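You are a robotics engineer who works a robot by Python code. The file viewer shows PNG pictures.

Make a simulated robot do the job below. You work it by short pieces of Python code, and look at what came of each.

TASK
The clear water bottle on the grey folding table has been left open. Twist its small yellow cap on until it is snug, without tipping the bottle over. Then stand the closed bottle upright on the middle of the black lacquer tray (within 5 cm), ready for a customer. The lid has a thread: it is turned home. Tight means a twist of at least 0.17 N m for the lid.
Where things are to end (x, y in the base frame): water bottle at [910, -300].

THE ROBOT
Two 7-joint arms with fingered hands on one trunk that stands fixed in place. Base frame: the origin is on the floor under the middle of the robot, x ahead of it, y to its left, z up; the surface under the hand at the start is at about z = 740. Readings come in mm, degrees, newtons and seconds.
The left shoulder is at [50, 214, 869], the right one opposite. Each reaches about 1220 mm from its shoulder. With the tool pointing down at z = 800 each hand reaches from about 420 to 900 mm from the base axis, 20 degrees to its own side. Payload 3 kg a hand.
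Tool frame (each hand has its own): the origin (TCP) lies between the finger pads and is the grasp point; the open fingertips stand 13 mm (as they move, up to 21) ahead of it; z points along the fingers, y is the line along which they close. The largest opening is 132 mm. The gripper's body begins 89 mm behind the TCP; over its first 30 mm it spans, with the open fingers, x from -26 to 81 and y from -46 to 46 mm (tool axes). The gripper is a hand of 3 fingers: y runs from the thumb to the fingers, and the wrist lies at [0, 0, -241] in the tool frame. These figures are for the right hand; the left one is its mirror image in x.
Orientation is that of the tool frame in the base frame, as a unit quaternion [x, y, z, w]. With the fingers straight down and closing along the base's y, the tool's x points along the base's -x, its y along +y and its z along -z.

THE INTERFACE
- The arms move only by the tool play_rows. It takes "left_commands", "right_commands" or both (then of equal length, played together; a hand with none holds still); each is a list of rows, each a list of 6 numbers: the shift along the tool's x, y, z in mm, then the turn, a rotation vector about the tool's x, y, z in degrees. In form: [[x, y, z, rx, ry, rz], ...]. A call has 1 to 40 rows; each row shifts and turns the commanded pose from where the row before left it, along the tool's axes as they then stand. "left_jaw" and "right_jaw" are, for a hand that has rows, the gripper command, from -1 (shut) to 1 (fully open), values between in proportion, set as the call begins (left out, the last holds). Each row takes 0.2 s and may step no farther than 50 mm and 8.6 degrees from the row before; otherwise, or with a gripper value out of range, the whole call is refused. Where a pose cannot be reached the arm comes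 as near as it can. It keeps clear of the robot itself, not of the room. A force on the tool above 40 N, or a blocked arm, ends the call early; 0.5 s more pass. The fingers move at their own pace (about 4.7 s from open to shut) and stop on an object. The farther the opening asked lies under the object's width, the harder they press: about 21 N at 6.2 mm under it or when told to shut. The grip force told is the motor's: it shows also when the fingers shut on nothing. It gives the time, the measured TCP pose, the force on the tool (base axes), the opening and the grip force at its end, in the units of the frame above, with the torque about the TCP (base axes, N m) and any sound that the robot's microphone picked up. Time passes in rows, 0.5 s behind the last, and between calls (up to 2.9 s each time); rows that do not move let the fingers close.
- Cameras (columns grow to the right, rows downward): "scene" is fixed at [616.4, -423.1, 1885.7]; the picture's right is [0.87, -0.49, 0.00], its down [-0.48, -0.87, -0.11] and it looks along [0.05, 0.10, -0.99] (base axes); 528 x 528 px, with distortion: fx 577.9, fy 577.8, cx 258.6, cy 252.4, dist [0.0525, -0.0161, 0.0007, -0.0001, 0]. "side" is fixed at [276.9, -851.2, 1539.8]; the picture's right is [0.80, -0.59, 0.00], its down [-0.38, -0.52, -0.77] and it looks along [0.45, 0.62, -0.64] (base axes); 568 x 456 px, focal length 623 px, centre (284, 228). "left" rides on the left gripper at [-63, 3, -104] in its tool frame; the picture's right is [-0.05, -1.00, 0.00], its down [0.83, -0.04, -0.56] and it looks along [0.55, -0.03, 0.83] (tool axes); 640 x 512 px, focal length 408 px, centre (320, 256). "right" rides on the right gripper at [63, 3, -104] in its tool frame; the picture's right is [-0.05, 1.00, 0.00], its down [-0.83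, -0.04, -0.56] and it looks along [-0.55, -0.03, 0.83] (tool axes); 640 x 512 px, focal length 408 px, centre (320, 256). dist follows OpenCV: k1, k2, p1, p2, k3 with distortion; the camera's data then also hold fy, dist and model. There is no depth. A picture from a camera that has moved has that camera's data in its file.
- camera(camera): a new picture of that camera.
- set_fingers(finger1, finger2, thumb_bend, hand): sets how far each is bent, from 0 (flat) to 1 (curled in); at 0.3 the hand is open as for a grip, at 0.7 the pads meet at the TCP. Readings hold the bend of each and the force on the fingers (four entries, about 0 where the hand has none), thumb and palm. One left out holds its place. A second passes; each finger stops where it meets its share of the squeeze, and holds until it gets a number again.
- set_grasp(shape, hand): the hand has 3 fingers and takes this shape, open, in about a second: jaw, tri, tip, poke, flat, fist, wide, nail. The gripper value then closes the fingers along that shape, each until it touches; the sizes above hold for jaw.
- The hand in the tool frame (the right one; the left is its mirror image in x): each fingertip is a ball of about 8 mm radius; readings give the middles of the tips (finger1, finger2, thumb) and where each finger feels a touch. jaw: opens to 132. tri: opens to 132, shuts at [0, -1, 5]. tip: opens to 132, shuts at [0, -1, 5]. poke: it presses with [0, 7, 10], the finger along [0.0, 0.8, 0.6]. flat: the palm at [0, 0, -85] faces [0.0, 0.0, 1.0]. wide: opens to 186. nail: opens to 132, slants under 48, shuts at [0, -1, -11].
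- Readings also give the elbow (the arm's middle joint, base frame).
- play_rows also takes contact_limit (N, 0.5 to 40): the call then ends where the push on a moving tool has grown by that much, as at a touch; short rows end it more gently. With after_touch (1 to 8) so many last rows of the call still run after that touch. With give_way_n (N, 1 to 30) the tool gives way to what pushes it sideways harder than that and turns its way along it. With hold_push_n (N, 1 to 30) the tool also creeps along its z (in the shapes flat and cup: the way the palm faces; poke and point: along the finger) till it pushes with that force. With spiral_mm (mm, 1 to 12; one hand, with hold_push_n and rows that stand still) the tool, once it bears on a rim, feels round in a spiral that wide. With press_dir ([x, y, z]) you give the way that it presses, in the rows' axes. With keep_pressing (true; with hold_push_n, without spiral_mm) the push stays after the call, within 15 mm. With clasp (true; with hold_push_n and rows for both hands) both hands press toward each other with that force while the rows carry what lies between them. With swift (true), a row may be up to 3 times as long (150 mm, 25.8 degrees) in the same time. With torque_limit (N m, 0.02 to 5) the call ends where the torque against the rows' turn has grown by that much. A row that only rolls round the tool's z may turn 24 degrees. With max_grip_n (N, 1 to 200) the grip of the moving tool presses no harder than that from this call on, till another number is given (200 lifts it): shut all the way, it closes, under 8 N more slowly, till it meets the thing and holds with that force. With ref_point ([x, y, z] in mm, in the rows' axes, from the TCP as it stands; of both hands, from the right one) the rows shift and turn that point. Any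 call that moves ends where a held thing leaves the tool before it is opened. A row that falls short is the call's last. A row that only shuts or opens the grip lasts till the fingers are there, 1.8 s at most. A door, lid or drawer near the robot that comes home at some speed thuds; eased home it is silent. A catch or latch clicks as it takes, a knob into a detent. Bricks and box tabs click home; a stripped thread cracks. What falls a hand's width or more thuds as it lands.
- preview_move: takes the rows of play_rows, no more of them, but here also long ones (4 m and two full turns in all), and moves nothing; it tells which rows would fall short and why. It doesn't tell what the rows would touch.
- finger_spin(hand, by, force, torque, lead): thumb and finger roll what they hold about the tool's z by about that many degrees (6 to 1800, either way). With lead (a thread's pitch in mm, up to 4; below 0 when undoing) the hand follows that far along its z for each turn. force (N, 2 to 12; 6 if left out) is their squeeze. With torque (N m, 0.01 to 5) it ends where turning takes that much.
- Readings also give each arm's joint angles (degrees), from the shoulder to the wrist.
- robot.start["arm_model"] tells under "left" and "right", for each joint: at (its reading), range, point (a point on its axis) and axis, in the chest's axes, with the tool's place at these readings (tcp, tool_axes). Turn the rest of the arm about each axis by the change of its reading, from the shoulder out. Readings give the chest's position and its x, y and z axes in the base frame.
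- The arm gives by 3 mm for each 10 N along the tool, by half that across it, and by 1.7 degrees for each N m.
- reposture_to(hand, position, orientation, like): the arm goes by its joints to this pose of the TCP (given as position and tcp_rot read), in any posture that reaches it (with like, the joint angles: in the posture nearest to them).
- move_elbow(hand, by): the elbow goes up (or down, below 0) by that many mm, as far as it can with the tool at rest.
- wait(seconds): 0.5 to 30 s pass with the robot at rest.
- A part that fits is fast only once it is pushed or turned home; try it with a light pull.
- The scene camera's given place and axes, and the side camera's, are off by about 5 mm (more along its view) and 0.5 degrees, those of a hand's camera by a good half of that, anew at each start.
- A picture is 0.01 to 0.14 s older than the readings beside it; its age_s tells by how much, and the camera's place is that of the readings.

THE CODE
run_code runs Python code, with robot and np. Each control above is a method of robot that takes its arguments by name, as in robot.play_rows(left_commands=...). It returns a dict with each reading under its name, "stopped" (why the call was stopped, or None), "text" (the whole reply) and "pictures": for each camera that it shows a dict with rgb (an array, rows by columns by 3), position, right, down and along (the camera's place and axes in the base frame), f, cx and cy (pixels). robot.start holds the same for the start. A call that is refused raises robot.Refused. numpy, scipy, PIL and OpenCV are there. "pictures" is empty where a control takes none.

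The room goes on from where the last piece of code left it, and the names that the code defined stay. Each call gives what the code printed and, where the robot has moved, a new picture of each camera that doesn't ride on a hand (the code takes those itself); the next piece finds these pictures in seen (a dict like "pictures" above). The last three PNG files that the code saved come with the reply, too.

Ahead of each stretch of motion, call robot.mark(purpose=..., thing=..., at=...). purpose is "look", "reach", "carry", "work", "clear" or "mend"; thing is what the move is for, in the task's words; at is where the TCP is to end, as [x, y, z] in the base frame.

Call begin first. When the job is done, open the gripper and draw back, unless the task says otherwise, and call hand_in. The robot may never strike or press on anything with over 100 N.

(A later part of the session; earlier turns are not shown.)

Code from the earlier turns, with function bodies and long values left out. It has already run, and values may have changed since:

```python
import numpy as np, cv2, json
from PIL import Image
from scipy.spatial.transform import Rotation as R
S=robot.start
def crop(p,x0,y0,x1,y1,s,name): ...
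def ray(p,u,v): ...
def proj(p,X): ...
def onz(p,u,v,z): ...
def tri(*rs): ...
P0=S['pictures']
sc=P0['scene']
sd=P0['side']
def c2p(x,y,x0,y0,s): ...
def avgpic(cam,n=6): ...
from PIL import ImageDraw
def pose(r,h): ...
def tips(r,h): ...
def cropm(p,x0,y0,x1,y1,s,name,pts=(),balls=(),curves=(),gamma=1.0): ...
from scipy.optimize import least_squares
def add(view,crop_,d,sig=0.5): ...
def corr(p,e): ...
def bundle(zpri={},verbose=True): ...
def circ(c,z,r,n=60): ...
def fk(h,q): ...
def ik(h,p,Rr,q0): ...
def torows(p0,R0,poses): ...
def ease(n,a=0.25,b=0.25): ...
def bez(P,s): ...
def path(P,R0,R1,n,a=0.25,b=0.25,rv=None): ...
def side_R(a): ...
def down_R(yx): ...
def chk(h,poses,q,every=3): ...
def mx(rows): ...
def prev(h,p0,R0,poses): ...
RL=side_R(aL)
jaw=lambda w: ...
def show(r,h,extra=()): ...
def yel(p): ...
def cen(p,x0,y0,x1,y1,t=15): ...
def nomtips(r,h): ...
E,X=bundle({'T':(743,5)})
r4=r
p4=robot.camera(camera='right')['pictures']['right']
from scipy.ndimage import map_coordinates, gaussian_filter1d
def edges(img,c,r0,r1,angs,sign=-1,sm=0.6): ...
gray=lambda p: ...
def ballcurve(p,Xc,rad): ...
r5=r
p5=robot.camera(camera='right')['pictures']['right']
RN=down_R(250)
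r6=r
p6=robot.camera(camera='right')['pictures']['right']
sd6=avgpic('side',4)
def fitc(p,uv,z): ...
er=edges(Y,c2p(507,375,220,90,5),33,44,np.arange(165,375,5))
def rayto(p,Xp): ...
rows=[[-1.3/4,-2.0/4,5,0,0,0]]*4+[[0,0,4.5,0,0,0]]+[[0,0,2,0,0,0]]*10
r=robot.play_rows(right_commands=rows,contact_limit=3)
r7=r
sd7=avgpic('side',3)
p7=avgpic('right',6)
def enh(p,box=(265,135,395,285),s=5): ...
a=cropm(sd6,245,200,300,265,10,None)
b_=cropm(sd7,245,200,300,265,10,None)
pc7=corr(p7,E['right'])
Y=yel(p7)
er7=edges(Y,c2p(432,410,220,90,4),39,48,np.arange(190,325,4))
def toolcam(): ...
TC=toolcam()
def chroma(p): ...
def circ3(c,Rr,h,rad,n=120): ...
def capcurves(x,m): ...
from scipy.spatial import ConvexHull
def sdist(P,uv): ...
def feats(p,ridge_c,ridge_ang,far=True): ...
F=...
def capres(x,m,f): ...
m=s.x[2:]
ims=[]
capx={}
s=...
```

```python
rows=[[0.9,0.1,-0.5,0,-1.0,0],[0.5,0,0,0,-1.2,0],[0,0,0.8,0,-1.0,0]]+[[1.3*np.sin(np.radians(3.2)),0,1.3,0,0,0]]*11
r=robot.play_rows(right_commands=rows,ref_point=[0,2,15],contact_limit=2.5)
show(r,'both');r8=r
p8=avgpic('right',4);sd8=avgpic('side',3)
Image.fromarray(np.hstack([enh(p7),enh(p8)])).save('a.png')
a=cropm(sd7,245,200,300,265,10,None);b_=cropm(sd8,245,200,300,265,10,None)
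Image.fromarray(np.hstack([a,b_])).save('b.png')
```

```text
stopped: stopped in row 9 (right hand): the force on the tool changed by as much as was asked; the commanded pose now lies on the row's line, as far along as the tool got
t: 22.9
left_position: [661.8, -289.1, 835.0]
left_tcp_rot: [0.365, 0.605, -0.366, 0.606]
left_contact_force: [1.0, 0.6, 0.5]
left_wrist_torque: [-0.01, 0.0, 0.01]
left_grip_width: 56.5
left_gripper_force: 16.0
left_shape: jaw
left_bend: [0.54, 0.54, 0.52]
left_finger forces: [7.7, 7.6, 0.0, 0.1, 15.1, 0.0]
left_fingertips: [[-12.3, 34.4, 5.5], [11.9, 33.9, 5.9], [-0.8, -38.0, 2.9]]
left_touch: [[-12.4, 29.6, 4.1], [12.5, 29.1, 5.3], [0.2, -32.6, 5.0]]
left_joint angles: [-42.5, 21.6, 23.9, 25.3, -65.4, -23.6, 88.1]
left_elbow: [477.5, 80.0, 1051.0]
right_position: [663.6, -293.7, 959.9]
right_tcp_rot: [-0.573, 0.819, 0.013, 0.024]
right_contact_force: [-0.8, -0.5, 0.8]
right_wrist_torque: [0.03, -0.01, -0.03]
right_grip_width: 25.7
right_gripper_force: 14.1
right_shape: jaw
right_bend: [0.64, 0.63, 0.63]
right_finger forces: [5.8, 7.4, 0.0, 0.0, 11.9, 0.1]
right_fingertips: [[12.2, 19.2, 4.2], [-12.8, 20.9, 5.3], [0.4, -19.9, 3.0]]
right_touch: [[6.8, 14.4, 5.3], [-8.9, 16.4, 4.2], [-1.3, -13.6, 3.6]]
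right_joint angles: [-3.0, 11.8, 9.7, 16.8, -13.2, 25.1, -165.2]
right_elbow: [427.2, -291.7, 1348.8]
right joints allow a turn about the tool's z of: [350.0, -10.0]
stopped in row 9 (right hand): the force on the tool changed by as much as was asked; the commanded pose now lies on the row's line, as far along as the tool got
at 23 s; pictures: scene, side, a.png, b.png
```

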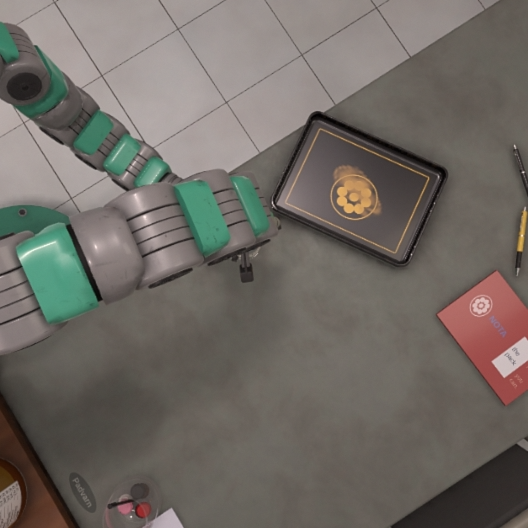

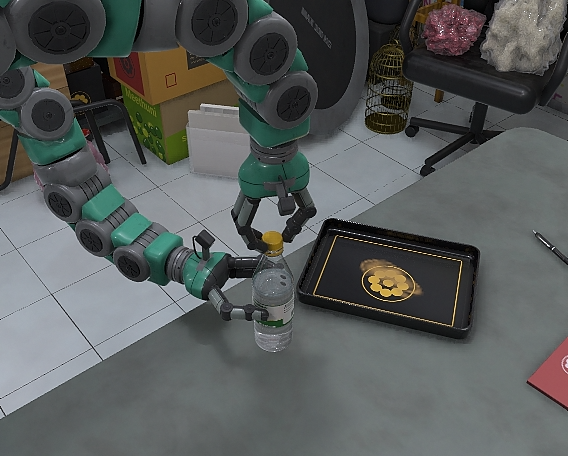

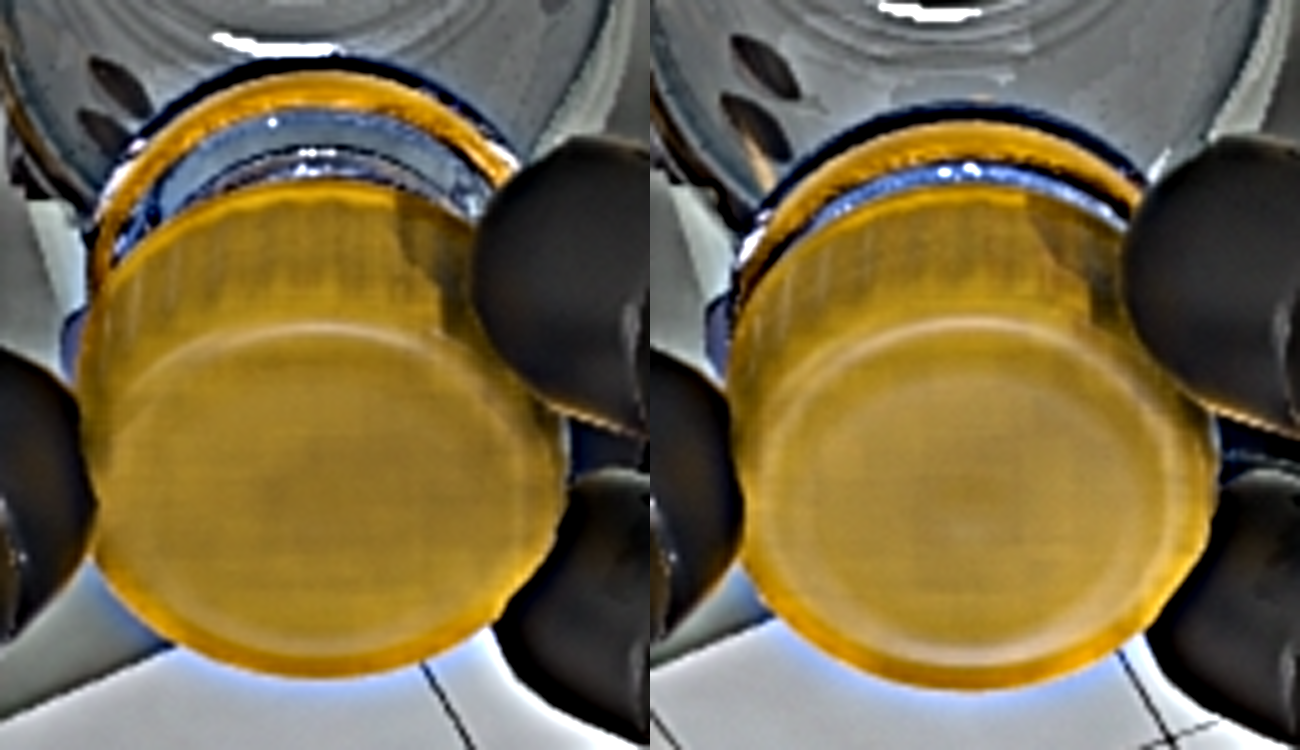

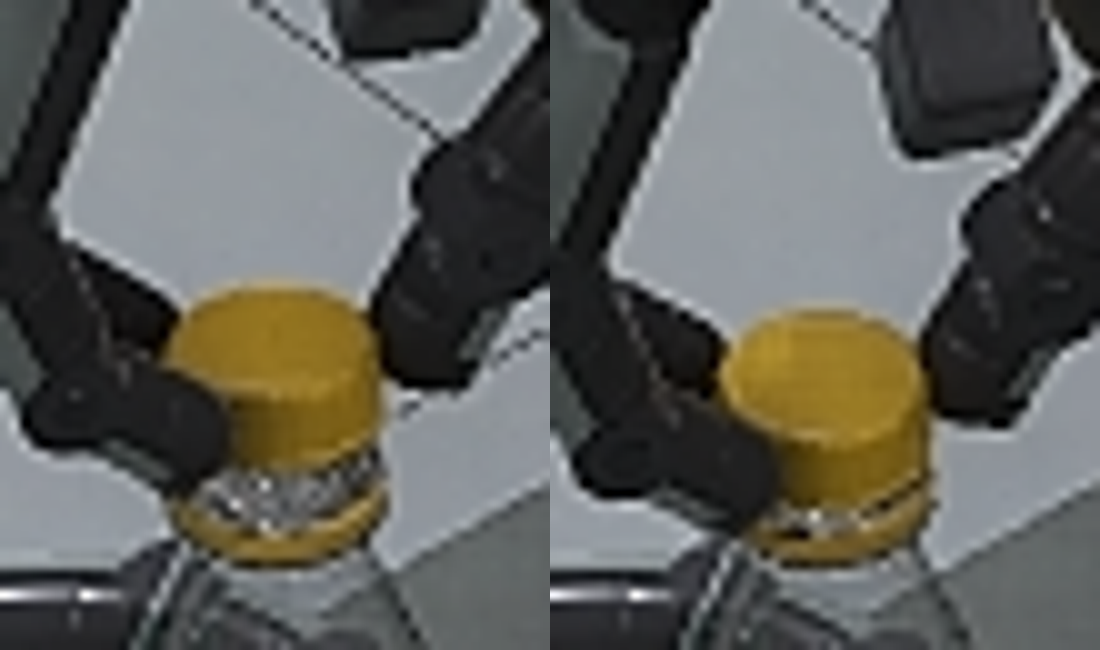

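```python
ref=np.array([-1.4,1.8,4.5])
Rc0=RN*R.from_rotvec(np.radians([0,-3.2,0]))
steps=[5,8,8,8,8,8]+[12]+[14]*10+[11]+[8]*15+[4]
cum=np.cumsum(steps);print(len(steps),cum[-1])
Rs=[down_R(250-c)*R.from_rotvec(np.radians([0,-3.2*max(0,1-(i+1)/6),0])) for i,c in enumerate(cum)]
rows=torows(np.zeros(3),Rc0,[(np.zeros(3),x) for x in Rs])
rows=[[round(v,4) for v in w] for w in rows];print(rows[:8])
l8=robot.camera(camera='left')['pictures']['left']
robot.mark(purpose='work',thing='yellow cap',at=[663.,-292.,957.])
r=robot.play_rows(right_commands=rows,ref_point=ref.tolist(),hold_push_n=3,torque_limit=0.15,max_grip_n=18)
show(r,'both');r9=r
p9=avgpic('right',3);sd9=avgpic('side',3);l9=robot.camera(camera='left')['pictures']['left']
Image.fromarray(np.hstack([enh(p8),enh(p9)])).save('a.png')
a=cropm(sd8,245,200,300,265,10,None);b_=cropm(sd9,245,200,300,265,10,None)
Image.fromarray(np.hstack([a,b_])).save('b.png')
Image.fromarray(np.hstack([l8['rgb'],l9['rgb']])).save('c.png')
```

```text
34 332
[[0.0, 0.0, 0.0, 0.2559, 0.533, 4.9935], [0.0, 0.0, 0.0, 0.335, 0.5325, 7.993], [0.0, 0.0, 0.0, 0.2606, 0.5325, 7.9958], [0.0, 0.0, 0.0, 0.1862, 0.5325, 7.9979], [0.0, 0.0, 0.0, 0.1117, 0.5325, 7.9992], [0.0, 0.0, 0.0, 0.0372, 0.5325, 7.9999], [0.0, 0.0, 0.0, 0.0, 0.0, 12.0], [0.0, 0.0, 0.0, 0.0, 0.0, 14.0]]
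stopped: stopped in row 26 (right hand): the torque grew by the amount asked; the commanded pose is now the measured one
t: 28.6
left_position: [661.4, -289.0, 835.0]
left_tcp_rot: [0.367, 0.603, -0.369, 0.605]
left_contact_force: [0.5, 1.2, 0.5]
left_wrist_torque: [0.01, 0.0, -0.07]
left_grip_width: 56.5
left_gripper_force: 16.4
left_shape: jaw
left_bend: [0.54, 0.54, 0.52]
left_finger forces: [7.9, 7.8, 0.0, 0.0, 15.2, 0.0]
left_fingertips: [[-12.3, 34.4, 5.5], [11.9, 33.9, 5.9], [-0.8, -38.0, 2.9]]
left_touch: [[-12.6, 28.5, 5.2], [11.5, 28.9, 5.2], [-0.5, -33.4, 4.2]]
left_joint angles: [-42.1, 21.6, 23.7, 25.2, -65.8, -23.6, 88.6]
left_elbow: [477.6, 75.2, 1055.0]
right_position: [663.5, -289.8, 956.2]
right_tcp_rot: [0.995, -0.102, -0.003, 0.002]
right_contact_force: [-0.1, -1.0, 0.0]
right_wrist_torque: [0.02, -0.01, 0.05]
right_grip_width: 25.7
right_gripper_force: 17.8
right_shape: jaw
right_bend: [0.64, 0.63, 0.63]
right_finger forces: [8.8, 9.7, 0.1, 0.1, 15.0, 0.1]
right_fingertips: [[12.2, 19.2, 4.2], [-11.8, 19.7, 4.1], [0.2, -19.4, 2.9]]
right_touch: [[7.9, 14.4, 3.9], [-9.0, 16.4, 4.0], [-1.4, -12.3, 3.3]]
right_joint angles: [22.2, 12.0, -11.9, 16.2, 19.4, 25.9, 89.6]
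right_elbow: [441.6, -242.8, 1342.1]
right joints allow a turn about the tool's z of: [80.0, -270.0]
stopped in row 26 (right hand): the torque grew by the amount asked; the commanded pose is now the measured one
at 29 s; pictures: scene, side, a.png, b.png, c.png
```

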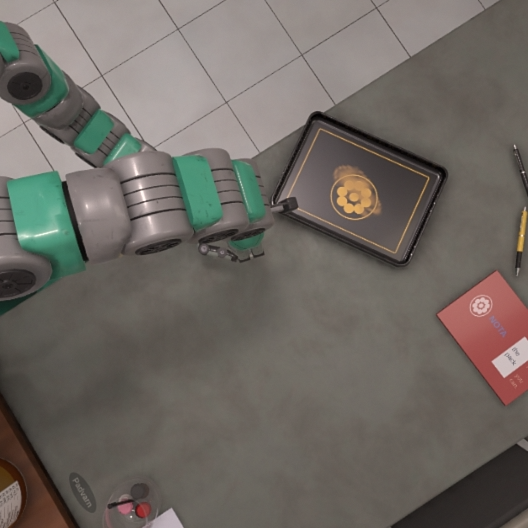

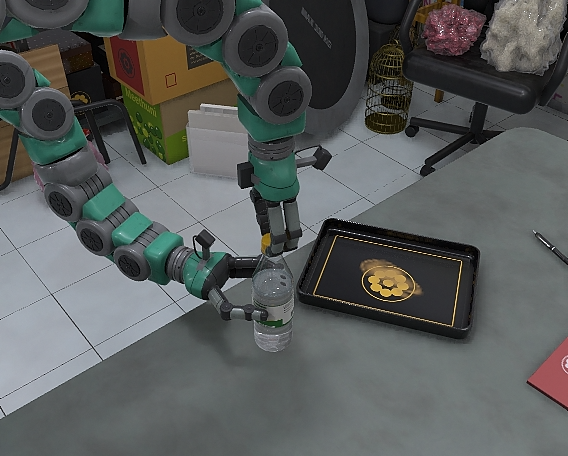

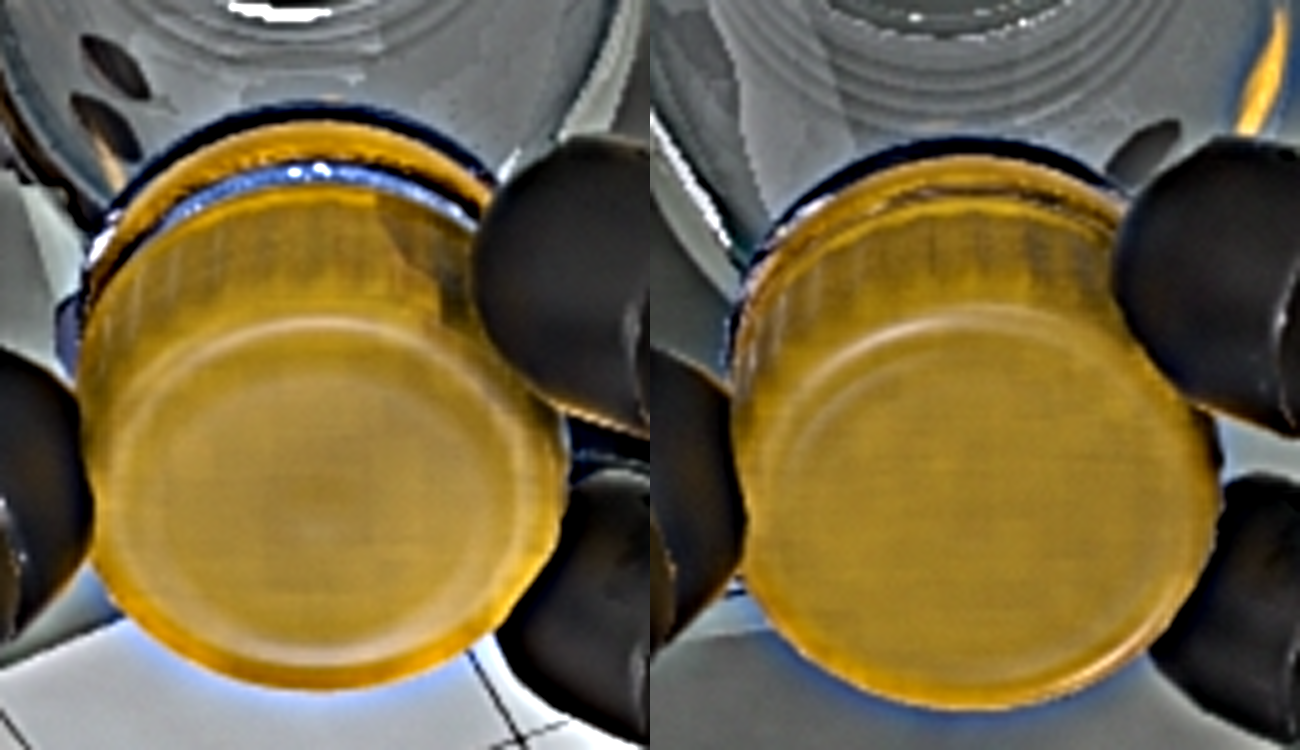

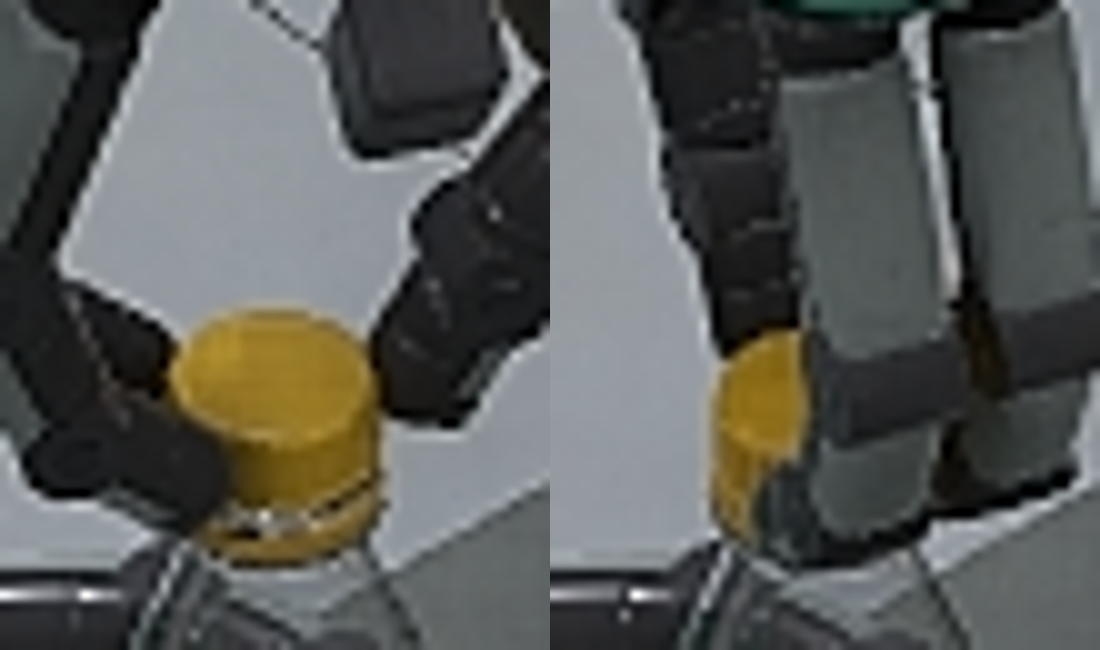

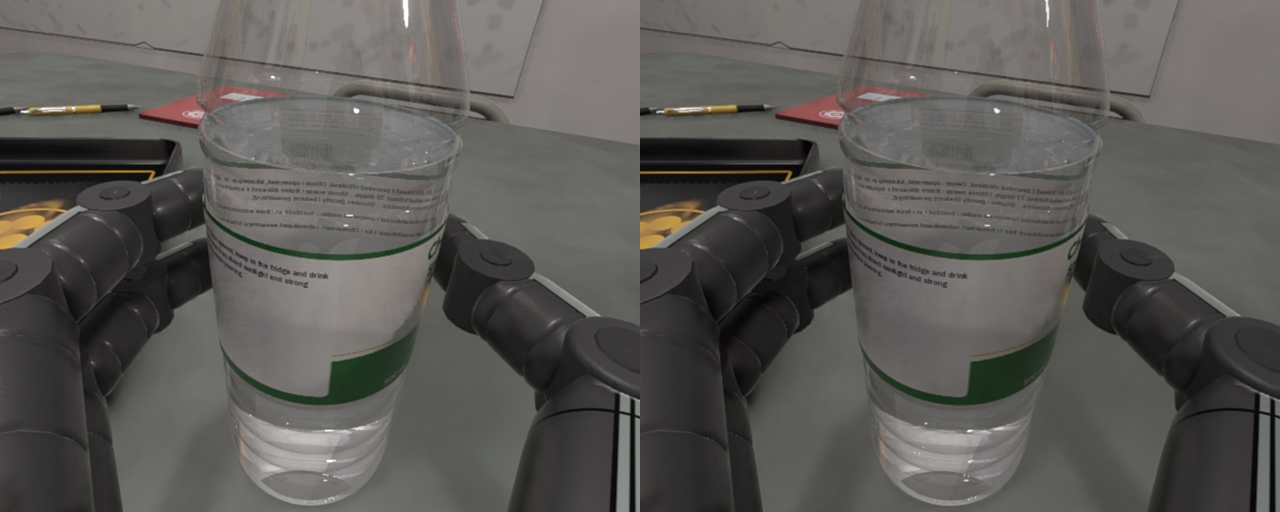

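```python
def yaw(r):
    x=pose(r,'right')[1].apply([1,0,0]);return np.degrees(np.arctan2(x[1],x[0]))
r=robot.play_rows(right_commands=[[0,0,0,0,0,1.5]]*18,ref_point=ref.tolist(),torque_limit=0.19)
show(r,'both');r10=r;print(yaw(r9),yaw(r10))
p10=avgpic('right',3);sd10=avgpic('side',3);l10=robot.camera(camera='left')['pictures']['left']
Image.fromarray(np.hstack([enh(p9),enh(p10)])).save('a.png')
Image.fromarray(np.hstack([l9['rgb'],l10['rgb']])).save('c.png')
```

```text
stopped: stopped in row 4 (right hand): the torque grew by the amount asked; the commanded pose is now the measured one
t: 30.2
left_position: [661.3, -289.0, 835.5]
left_tcp_rot: [0.369, 0.602, -0.371, 0.603]
left_contact_force: [-0.4, -0.3, 0.6]
left_wrist_torque: [-0.03, 0.0, -0.2]
left_grip_width: 56.5
left_gripper_force: 16.0
left_shape: jaw
left_bend: [0.54, 0.54, 0.52]
left_finger forces: [7.8, 7.8, 0.1, 0.1, 15.3, 0.1]
left_fingertips: [[-12.3, 34.4, 5.5], [11.9, 33.9, 5.9], [-0.8, -38.0, 2.9]]
left_touch: [[-11.5, 29.4, 4.6], [12.4, 29.0, 4.6], [0.2, -33.0, 4.1]]
left_joint angles: [-41.8, 21.7, 23.4, 25.2, -66.2, -23.7, 89.1]
left_elbow: [479.6, 76.9, 1051.6]
right_position: [663.5, -290.1, 956.3]
right_tcp_rot: [0.989, -0.145, -0.003, 0.001]
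right_contact_force: [-0.1, -0.7, -0.7]
right_wrist_torque: [0.01, 0.01, 0.2]
right_grip_width: 25.7
right_gripper_force: 17.5
right_shape: jaw
right_bend: [0.64, 0.63, 0.63]
right_finger forces: [10.1, 9.0, 0.1, 0.0, 14.7, 0.1]
right_fingertips: [[12.2, 19.2, 4.2], [-12.2, 20.9, 4.2], [0.2, -19.4, 2.9]]
right_touch: [[8.4, 15.1, 4.3], [-8.6, 16.2, 3.2], [-0.4, -12.5, 1.9]]
right_joint angles: [22.6, 12.0, -12.2, 16.2, 19.8, 26.0, 94.5]
right_elbow: [438.1, -241.2, 1342.0]
right joints allow a turn about the tool's z of: [80.0, -270.0]
stopped in row 4 (right hand): the torque grew by the amount asked; the commanded pose is now the measured one
-11.706913662686722 -16.6821950055196
at 30 s; pictures: scene, side, a.png, c.png
```

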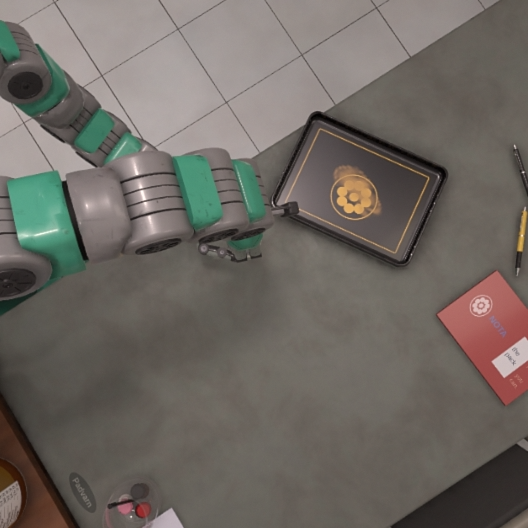

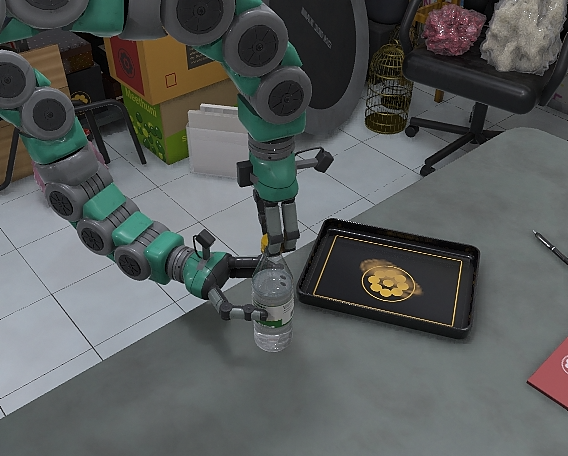

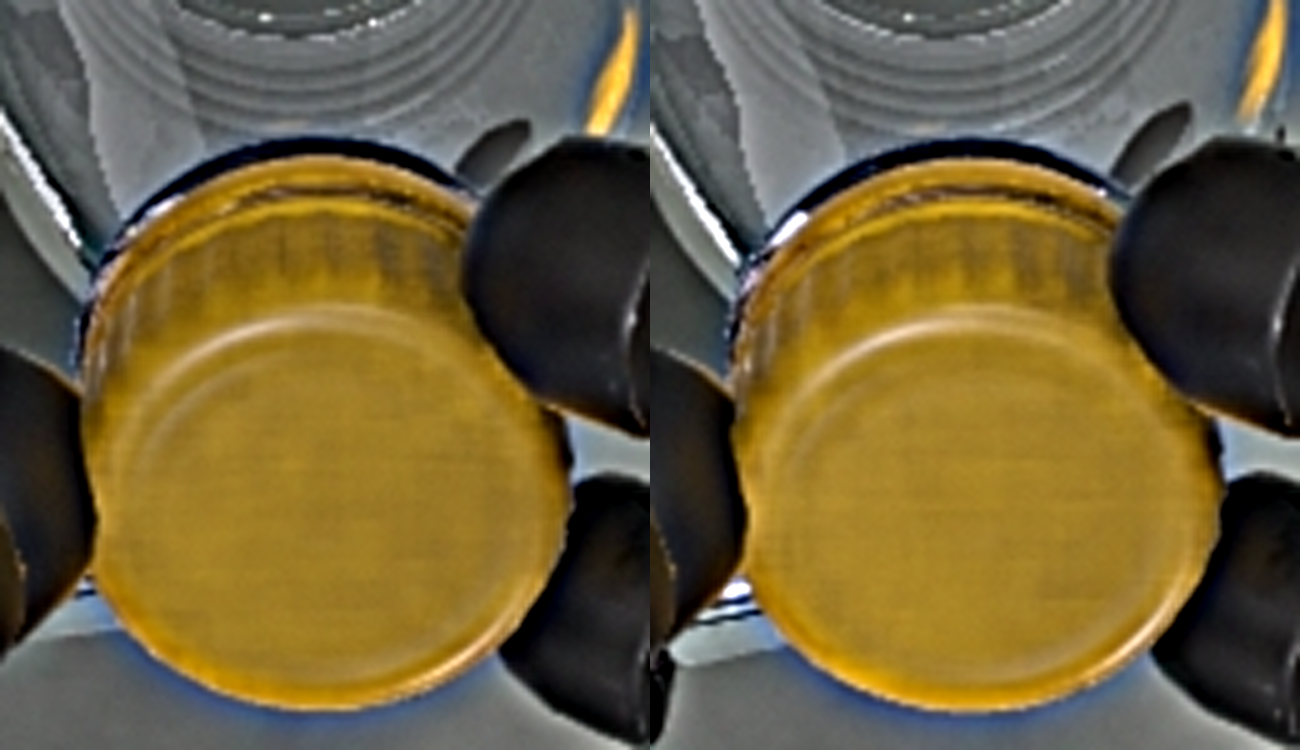

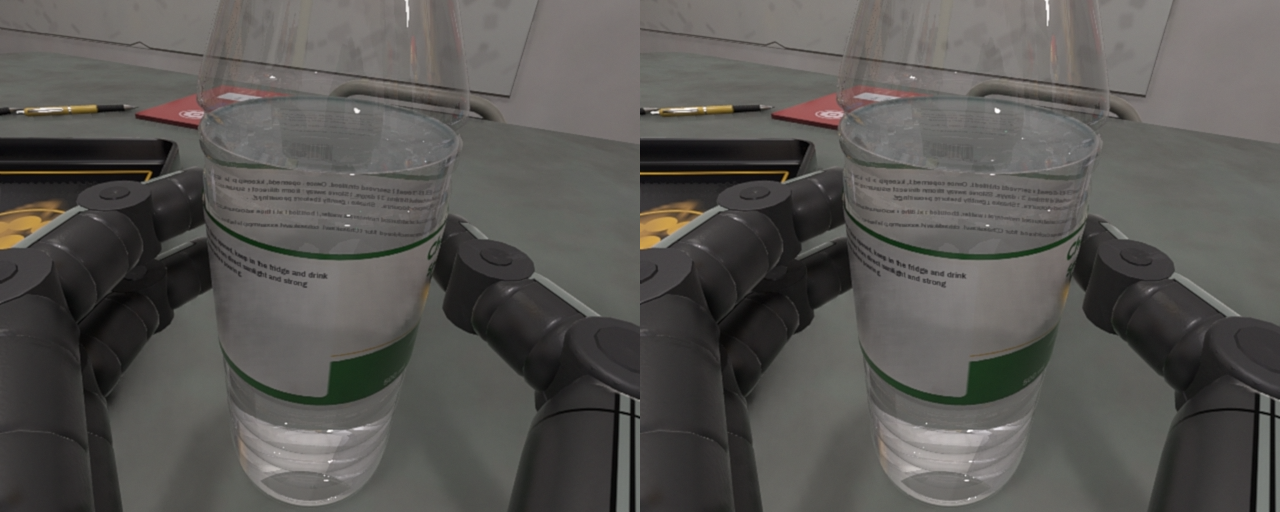

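```python
p0,R0=pose(r10,'right')
end=np.array([575.,-430,1070])
pr=path([p0,p0+[0,0,85],p0+[-15,-25,110],end],R0,R0,9,0.4,0.3)
rows=[[0]*6,[0,0,-0.5,0,0,0]]+torows(p0,R0,pr);print(mx(rows));print([p for p,_ in pr[:4]])
t=robot.preview_move(right_commands=rows)['text'];print(t)
if t.startswith('every'):
    robot.mark(purpose='clear',thing='yellow cap',at=end.tolist())
    r=robot.play_rows(right_commands=rows,right_jaw=jaw(46));show(r,'both');r11=r
    sd11=avgpic('side',4);sc11=avgpic('scene',3)
    a=cropm(sd8,245,200,300,265,10,None);b_=cropm(sd11,245,200,300,265,10,None);c_=cropm(sc11,210,205,275,270,10,None)
    Image.fromarray(np.hstack([a,b_,c_])).save('b.png')
```

```text
(np.float64(39.86414738754092), np.float64(3.180651742808474e-15))
[array([ 663.48, -290.14,  961.84]), array([ 663.08, -290.8 ,  978.45]), array([ 660.62, -294.81, 1005.72]), array([ 650.19, -311.58, 1038.53])]
every row is in reach
right fingertips at the last pose, as now bent (base frame): [[581.0, -452.0, 1066.0], [557.0, -447.0, 1066.0], [580.0, -412.0, 1067.0]]
stopped: None
t: 33.9
left_position: [661.4, -289.0, 835.5]
left_tcp_rot: [0.367, 0.603, -0.369, 0.604]
left_contact_force: [0.3, 1.0, -0.7]
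left_wrist_torque: [-0.01, 0.0, 0.02]
left_grip_width: 56.5
left_gripper_force: 16.1
left_shape: jaw
left_bend: [0.54, 0.54, 0.52]
left_finger forces: [7.8, 7.6, 0.0, 0.0, 15.3, 0.0]
left_fingertips: [[-12.3, 34.4, 5.5], [11.9, 33.9, 5.9], [-0.8, -38.0, 2.9]]
left_touch: [[-11.3, 28.6, 5.3], [12.4, 29.4, 4.8], [0.3, -32.8, 4.4]]
left_joint angles: [-42.0, 21.6, 23.6, 25.2, -65.9, -23.6, 88.7]
left_elbow: [476.5, 75.9, 1051.4]
right_position: [574.0, -431.0, 1070.0]
right_tcp_rot: [0.989, -0.145, -0.003, 0.001]
right_contact_force: [-0.6, -0.7, -0.1]
right_wrist_torque: [-0.02, 0.01, 0.01]
right_grip_width: 46.5
right_gripper_force: 0.0
right_shape: jaw
right_bend: [0.56, 0.56, 0.56]
right_finger forces: [0.1, 0.0, 0.0, 0.1, 0.0, 0.1]
right_fingertips: [[11.6, 30.9, 5.9], [-12.2, 31.4, 5.2], [-0.1, -31.8, 4.5]]
right_joint angles: [31.1, 8.7, -6.1, 16.0, 10.8, 29.9, 80.9]
right_elbow: [359.3, -325.8, 1416.0]
right joints allow a turn about the tool's z of: [90.0, -260.0]
at 34 s; pictures: scene, side, b.png
```

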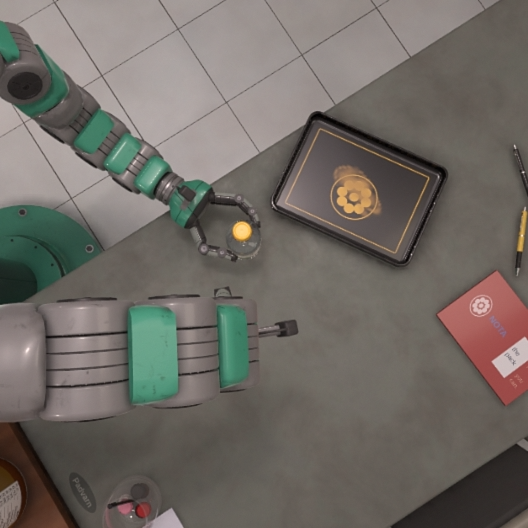

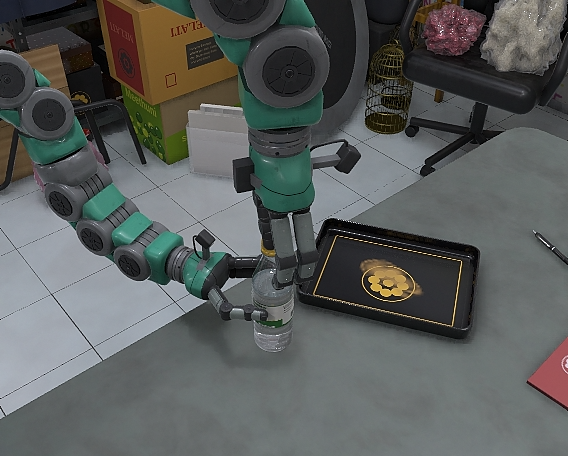

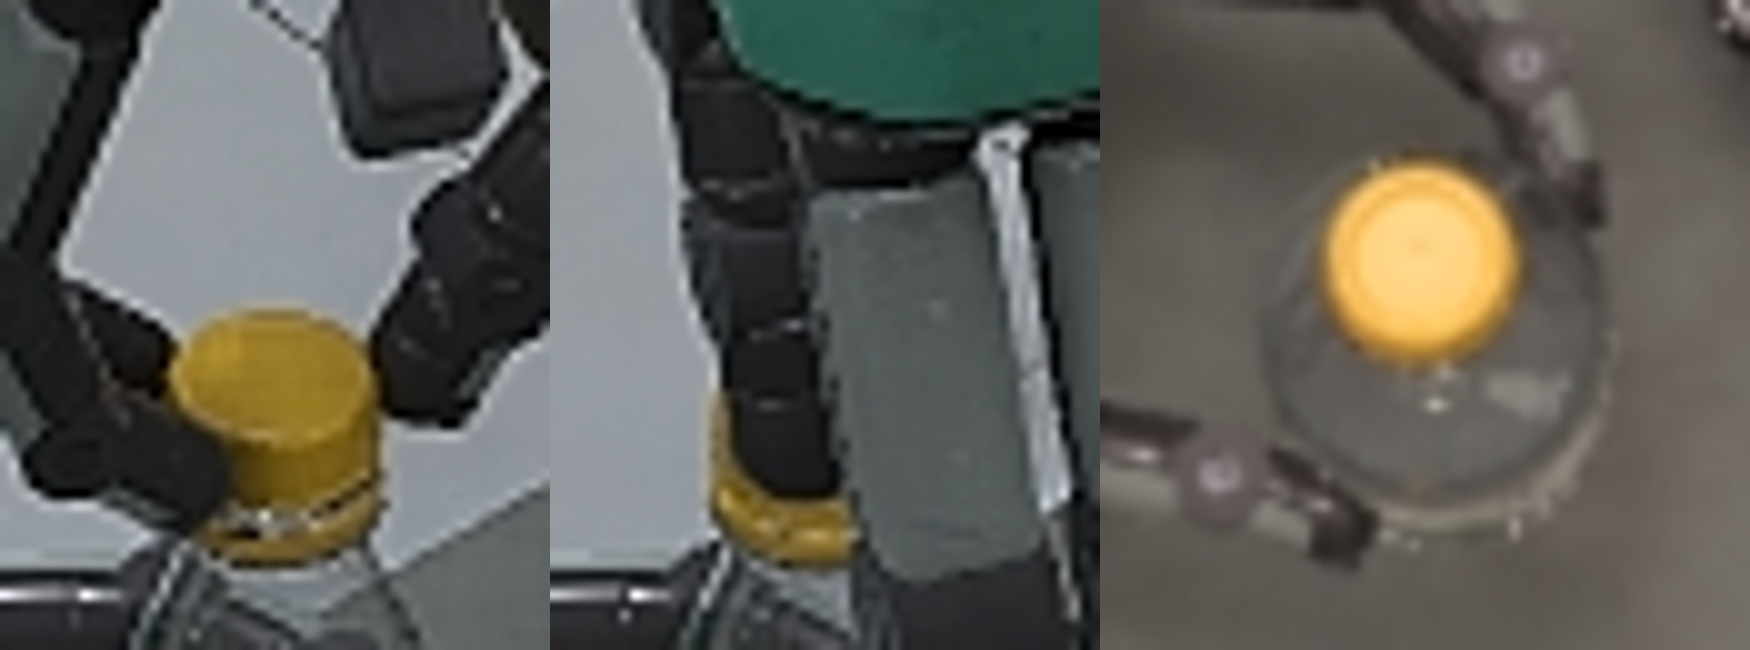

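```python
scc,sdc=corr(sc,E['scene']),corr(sd,E['side'])
print(tri(ray(scc,*c2p(36,422,264,100,4)),ray(sdc,*c2p(60,362,284,200,4))))
print(tri(ray(scc,*c2p(562,660,264,100,4)),ray(sdc,*c2p(735,515,284,200,4))))
pl0,Rl0=pose(r11,'left')
boff=np.array([0,-2,2.])
RT=side_R(-46);GT=np.array([912,-301,839.3])-RT.apply(boff)
above=GT+[0,0,12]
p0=np.array([661.6,-289.1,835.2])
pl=path([p0,p0+[0,0,95],p0+[40,0,85],above+[-40,0,60],above+[0,0,65],above],RL,RT,16,0.3,0.35)
for p,_ in pl:print(p)
rows=torows(p0,RL,pl);print(mx(rows))
zT=RT.apply([0,0,1])
back=path([GT,GT-90*zT,GT-170*zT+[0,0,60]],RT,RT,8)
print(prev('left',p0,RL,pl+[(GT,RT)]+back)['text'])
```

```text
(array([ 746.96, -249.99,  766.5 ]), [1.28, 1.28])
(array([ 917.05, -478.32,  764.99]), [0.94, 0.94])
[ 661.62 -289.1   838.4 ]
[ 661.95 -289.1   847.99]
[ 663.87 -289.13  863.85]
[ 671.78 -289.31  884.64]
[ 693.67 -290.01  902.68]
[ 723.16 -291.1   910.78]
[ 753.7  -292.3   913.53]
[ 784.37 -293.54  913.64]
[ 814.99 -294.77  911.92]
[ 845.44 -295.98  908.28]
[ 874.77 -297.08  901.53]
[ 896.73 -297.81  890.59]
[ 908.24 -298.11  875.51]
[ 911.48 -298.17  862.24]
[ 912.02 -298.17  854.04]
[ 912.05 -298.17  851.3 ]
(np.float64(30.694769095323707), np.float64(1.4789546079779985))
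every row is in reach
left fingertips at the last pose, as now bent (base frame): [[824.0, -158.0, 911.0], [824.0, -158.0, 887.0], [770.0, -207.0, 899.0]]
at 34 s; pictures: scene, side
```

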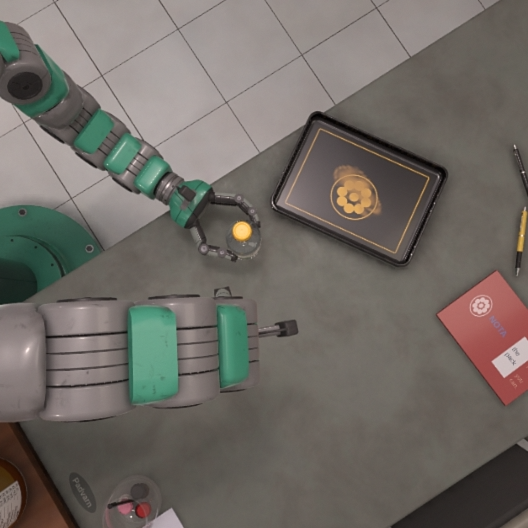

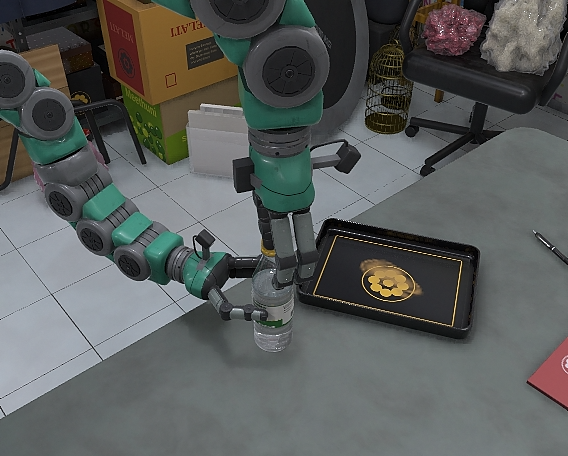

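```python
robot.mark(purpose='carry',thing='water bottle',at=[float(v) for v in GT])
r=robot.play_rows(left_commands=rows);show(r,'left');r12=r
l12=robot.camera(camera='left')['pictures']['left']
# has the bottle shifted in the hand?
tpl=l10['rgb'][240:410,240:400];res=cv2.matchTemplate(l12['rgb'],tpl,cv2.TM_CCOEFF_NORMED);_,sc_,_,loc=cv2.minMaxLoc(res);print('label shift px',loc[0]-240,loc[1]-240,sc_)
if r['stopped'] is None and abs(loc[0]-240)<10 and abs(loc[1]-240)<10 and np.linalg.norm(np.array(r['left_position'])-above)<6:
    r=robot.play_rows(left_commands=[[4,0,0,0,0,0],[3,0,0,0,0,0]]+[[1.5,0,0,0,0,0]]*8,contact_limit=3.5)
    show(r,'left');r13=r
l13=robot.camera(camera='left')['pictures']['left']
Image.fromarray(np.hstack([l12['rgb'],l13['rgb']])).save('c.png')
```

```text
stopped: None
t: 37.7
left_position: [910.9, -300.5, 849.9]
left_tcp_rot: [0.277, 0.647, -0.283, 0.652]
left_contact_force: [-1.0, 0.6, -4.0]
left_wrist_torque: [0.02, -0.01, 0.0]
left_grip_width: 56.5
left_gripper_force: 16.1
left_shape: jaw
left_bend: [0.54, 0.54, 0.52]
left_finger forces: [7.8, 7.6, 0.0, 0.0, 15.4, 0.0]
left_fingertips: [[-12.3, 34.4, 5.5], [11.9, 33.9, 5.9], [-0.8, -38.0, 2.9]]
left_touch: [[-11.8, 29.3, 5.0], [12.1, 29.0, 5.1], [-0.1, -32.8, 4.5]]
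left_joint angles: [-45.5, 29.7, 15.7, 9.9, -45.4, -16.4, 123.6]
left_elbow: [519.9, -25.1, 988.1]
left joints allow a turn about the tool's z of: [330.0, -60.0]
label shift px 2 2 0.9306773543357849
stopped: stopped in row 7 (left hand): the force on the tool changed by as much as was asked; the commanded pose now lies on the row's line, as far along as the tool got
t: 39.7
left_position: [912.2, -302.0, 840.1]
left_tcp_rot: [0.278, 0.647, -0.283, 0.651]
left_contact_force: [0.0, 0.3, -2.5]
left_wrist_torque: [-0.01, -0.02, -0.02]
left_grip_width: 56.3
left_gripper_force: 15.5
left_shape: jaw
left_bend: [0.55, 0.55, 0.52]
left_finger forces: [8.6, 8.6, 0.0, 0.1, 17.0, 0.0]
left_fingertips: [[-11.3, 32.7, 3.7], [11.9, 34.3, 3.1], [-0.8, -38.0, 2.9]]
left_touch: [[-12.1, 27.6, 3.7], [12.5, 27.9, 3.7], [0.1, -32.5, 3.6]]
left_joint angles: [-46.5, 30.4, 16.2, 9.2, -45.5, -16.4, 125.0]
left_elbow: [521.3, -25.8, 978.6]
left joints allow a turn about the tool's z of: [320.0, -60.0]
stopped in row 7 (left hand): the force on the tool changed by as much as was asked; the commanded pose now lies on the row's line, as far along as the tool got
at 40 s; pictures: scene, side, c.png
```

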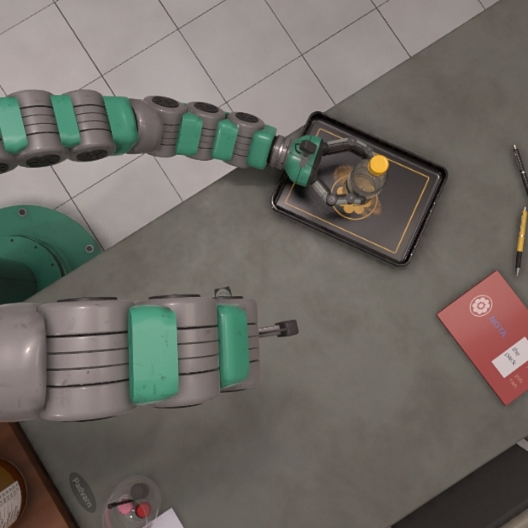

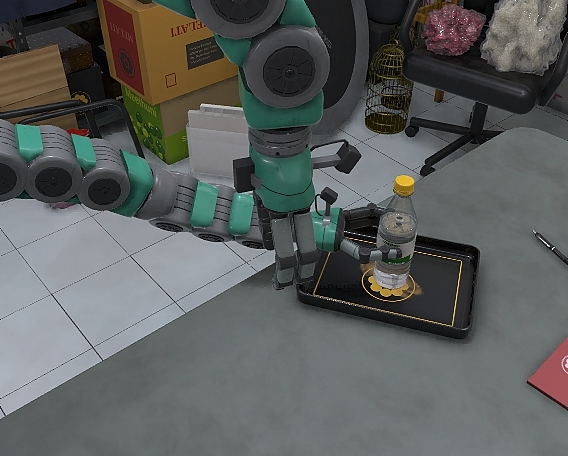

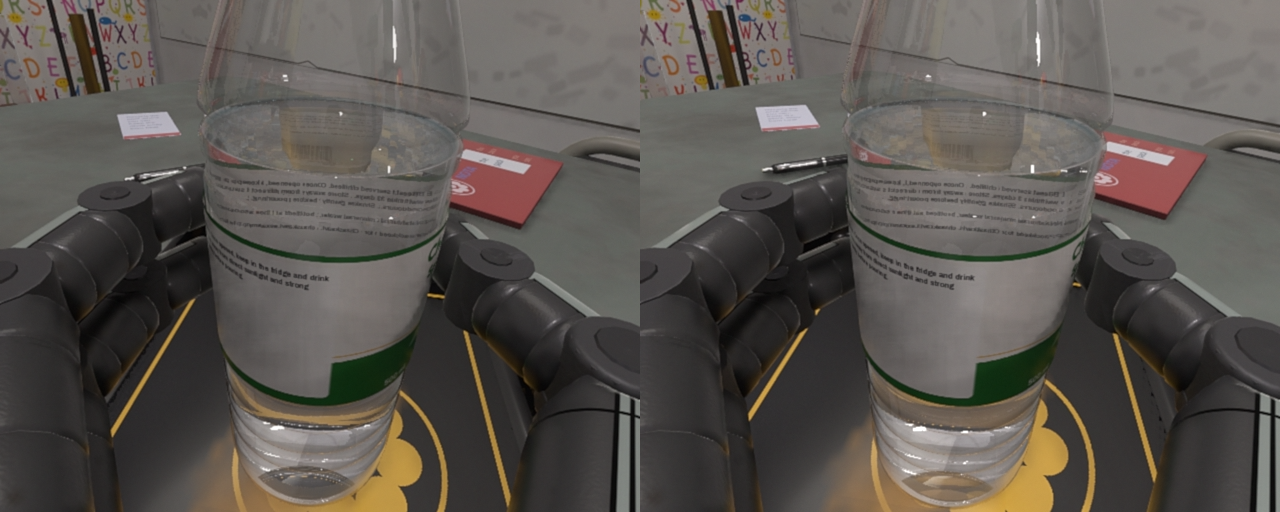

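```python
p0=np.array(r13['left_position'],float)
end=p0-175*zT+[0,0,65]
back=path([p0,p0-95*zT,end],RT,RT,9,0.4,0.3)
rows=[[0.7,0,0,0,0,0],[0]*6,[0]*6]+torows(p0,RT,back)
t=robot.preview_move(left_commands=rows)['text'];print(t)
if t.startswith('every'):
    robot.mark(purpose='clear',thing='water bottle',at=end.tolist())
    r=robot.play_rows(left_commands=rows,left_jaw=jaw(96));show(r,'left');r14=r
    sd14=avgpic('side',4);sc14=avgpic('scene',3);l14=robot.camera(camera='left')['pictures']['left']
    cropm(sd14,350,165,450,305,7,'a.png');Image.fromarray(l14['rgb']).save('b.png')
    Image.fromarray(np.clip(3*np.abs(sc14['rgb'].astype(int)-sc['rgb']),0,255).astype(np.uint8)).save('c.png')
    print('cap',tri(ray(corr(sc14,E['scene']),*cen(sc14,367,152,392,177,60)),ray(corr(sd14,E['side']),*cen(sd14,390,172,420,200,40))))
    print('tray middle',np.mean([X[k] for k in 'ABCD'],0))
```

```text
every row is in reach
left fingertips at the last pose, as now bent (base frame): [[819.0, -154.0, 916.0], [820.0, -154.0, 892.0], [767.0, -204.0, 904.0]]
stopped: None
t: 43.9
left_position: [792.3, -172.6, 905.0]
left_tcp_rot: [0.28, 0.65, -0.278, 0.649]
left_contact_force: [-0.4, 0.5, 0.7]
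left_wrist_torque: [0.04, 0.0, -0.02]
left_grip_width: 93.8
left_gripper_force: 0.0
left_shape: jaw
left_bend: [0.41, 0.41, 0.42]
left_finger forces: [0.0, 0.0, 0.0, 0.1, 0.0, 0.0]
left_fingertips: [[-11.8, 56.7, 5.3], [12.1, 55.9, 5.1], [-0.5, -57.3, 3.7]]
left_joint angles: [-39.3, 18.9, 28.5, 23.3, -63.7, -19.5, 91.1]
left_elbow: [483.6, 147.3, 1100.8]
left joints allow a turn about the tool's z of: [260.0, -80.0]
cap (array([ 912.8 , -305.07,  956.31]), [0.0, 0.0])
tray middle [ 914.98 -302.    743.99]
at 44 s; pictures: scene, side, a.png, b.png, c.png
```

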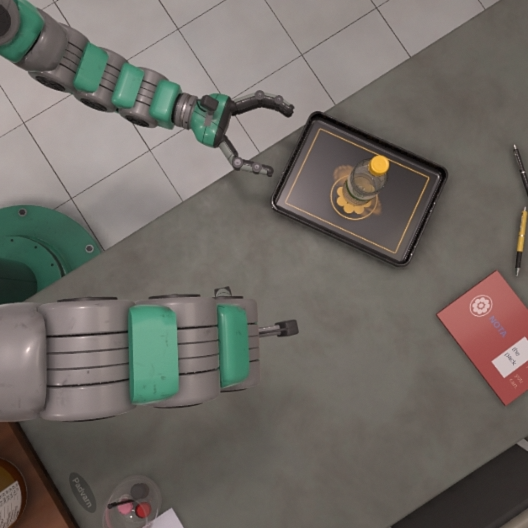

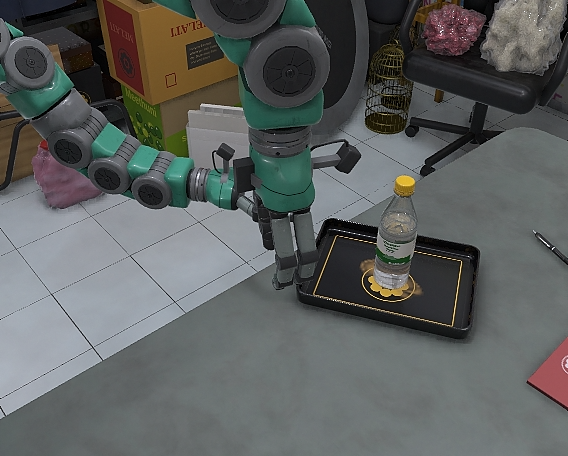

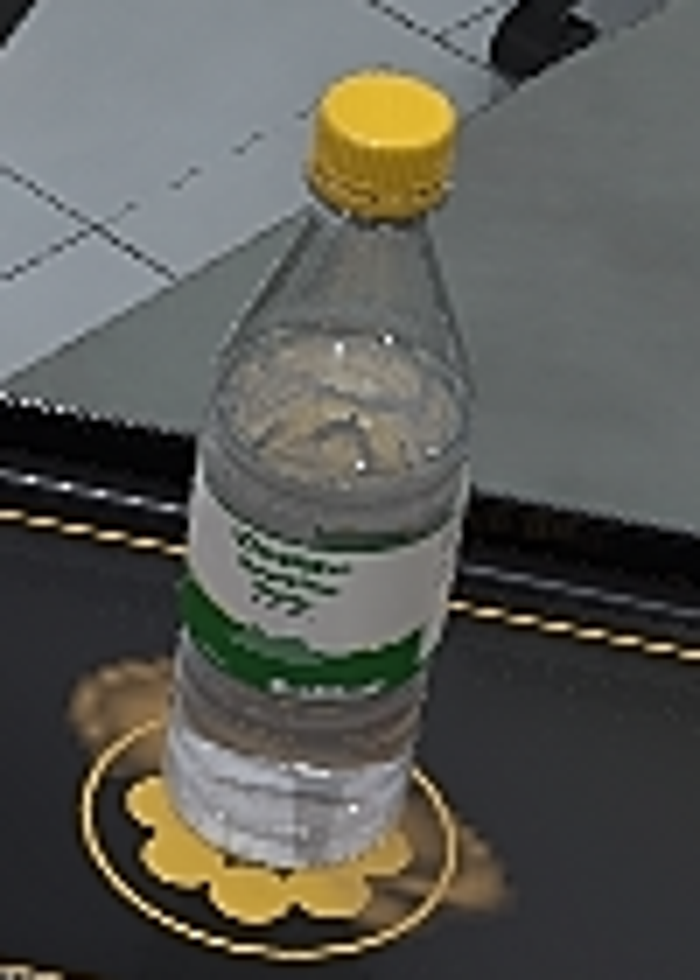

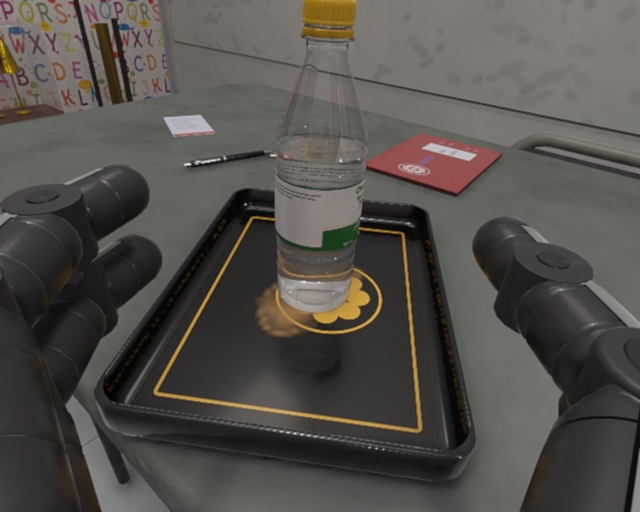

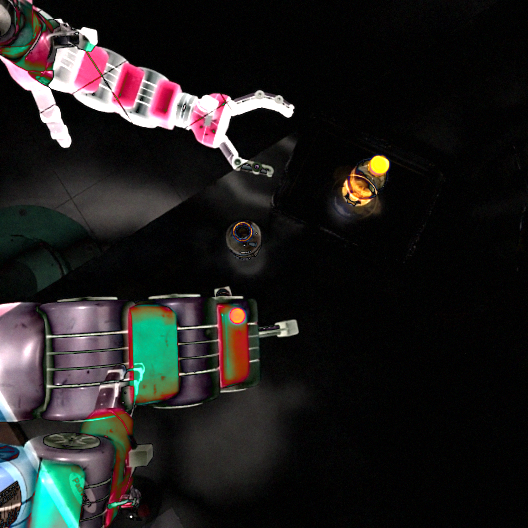

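Request:
hand_in()

```text
Handed in.
```

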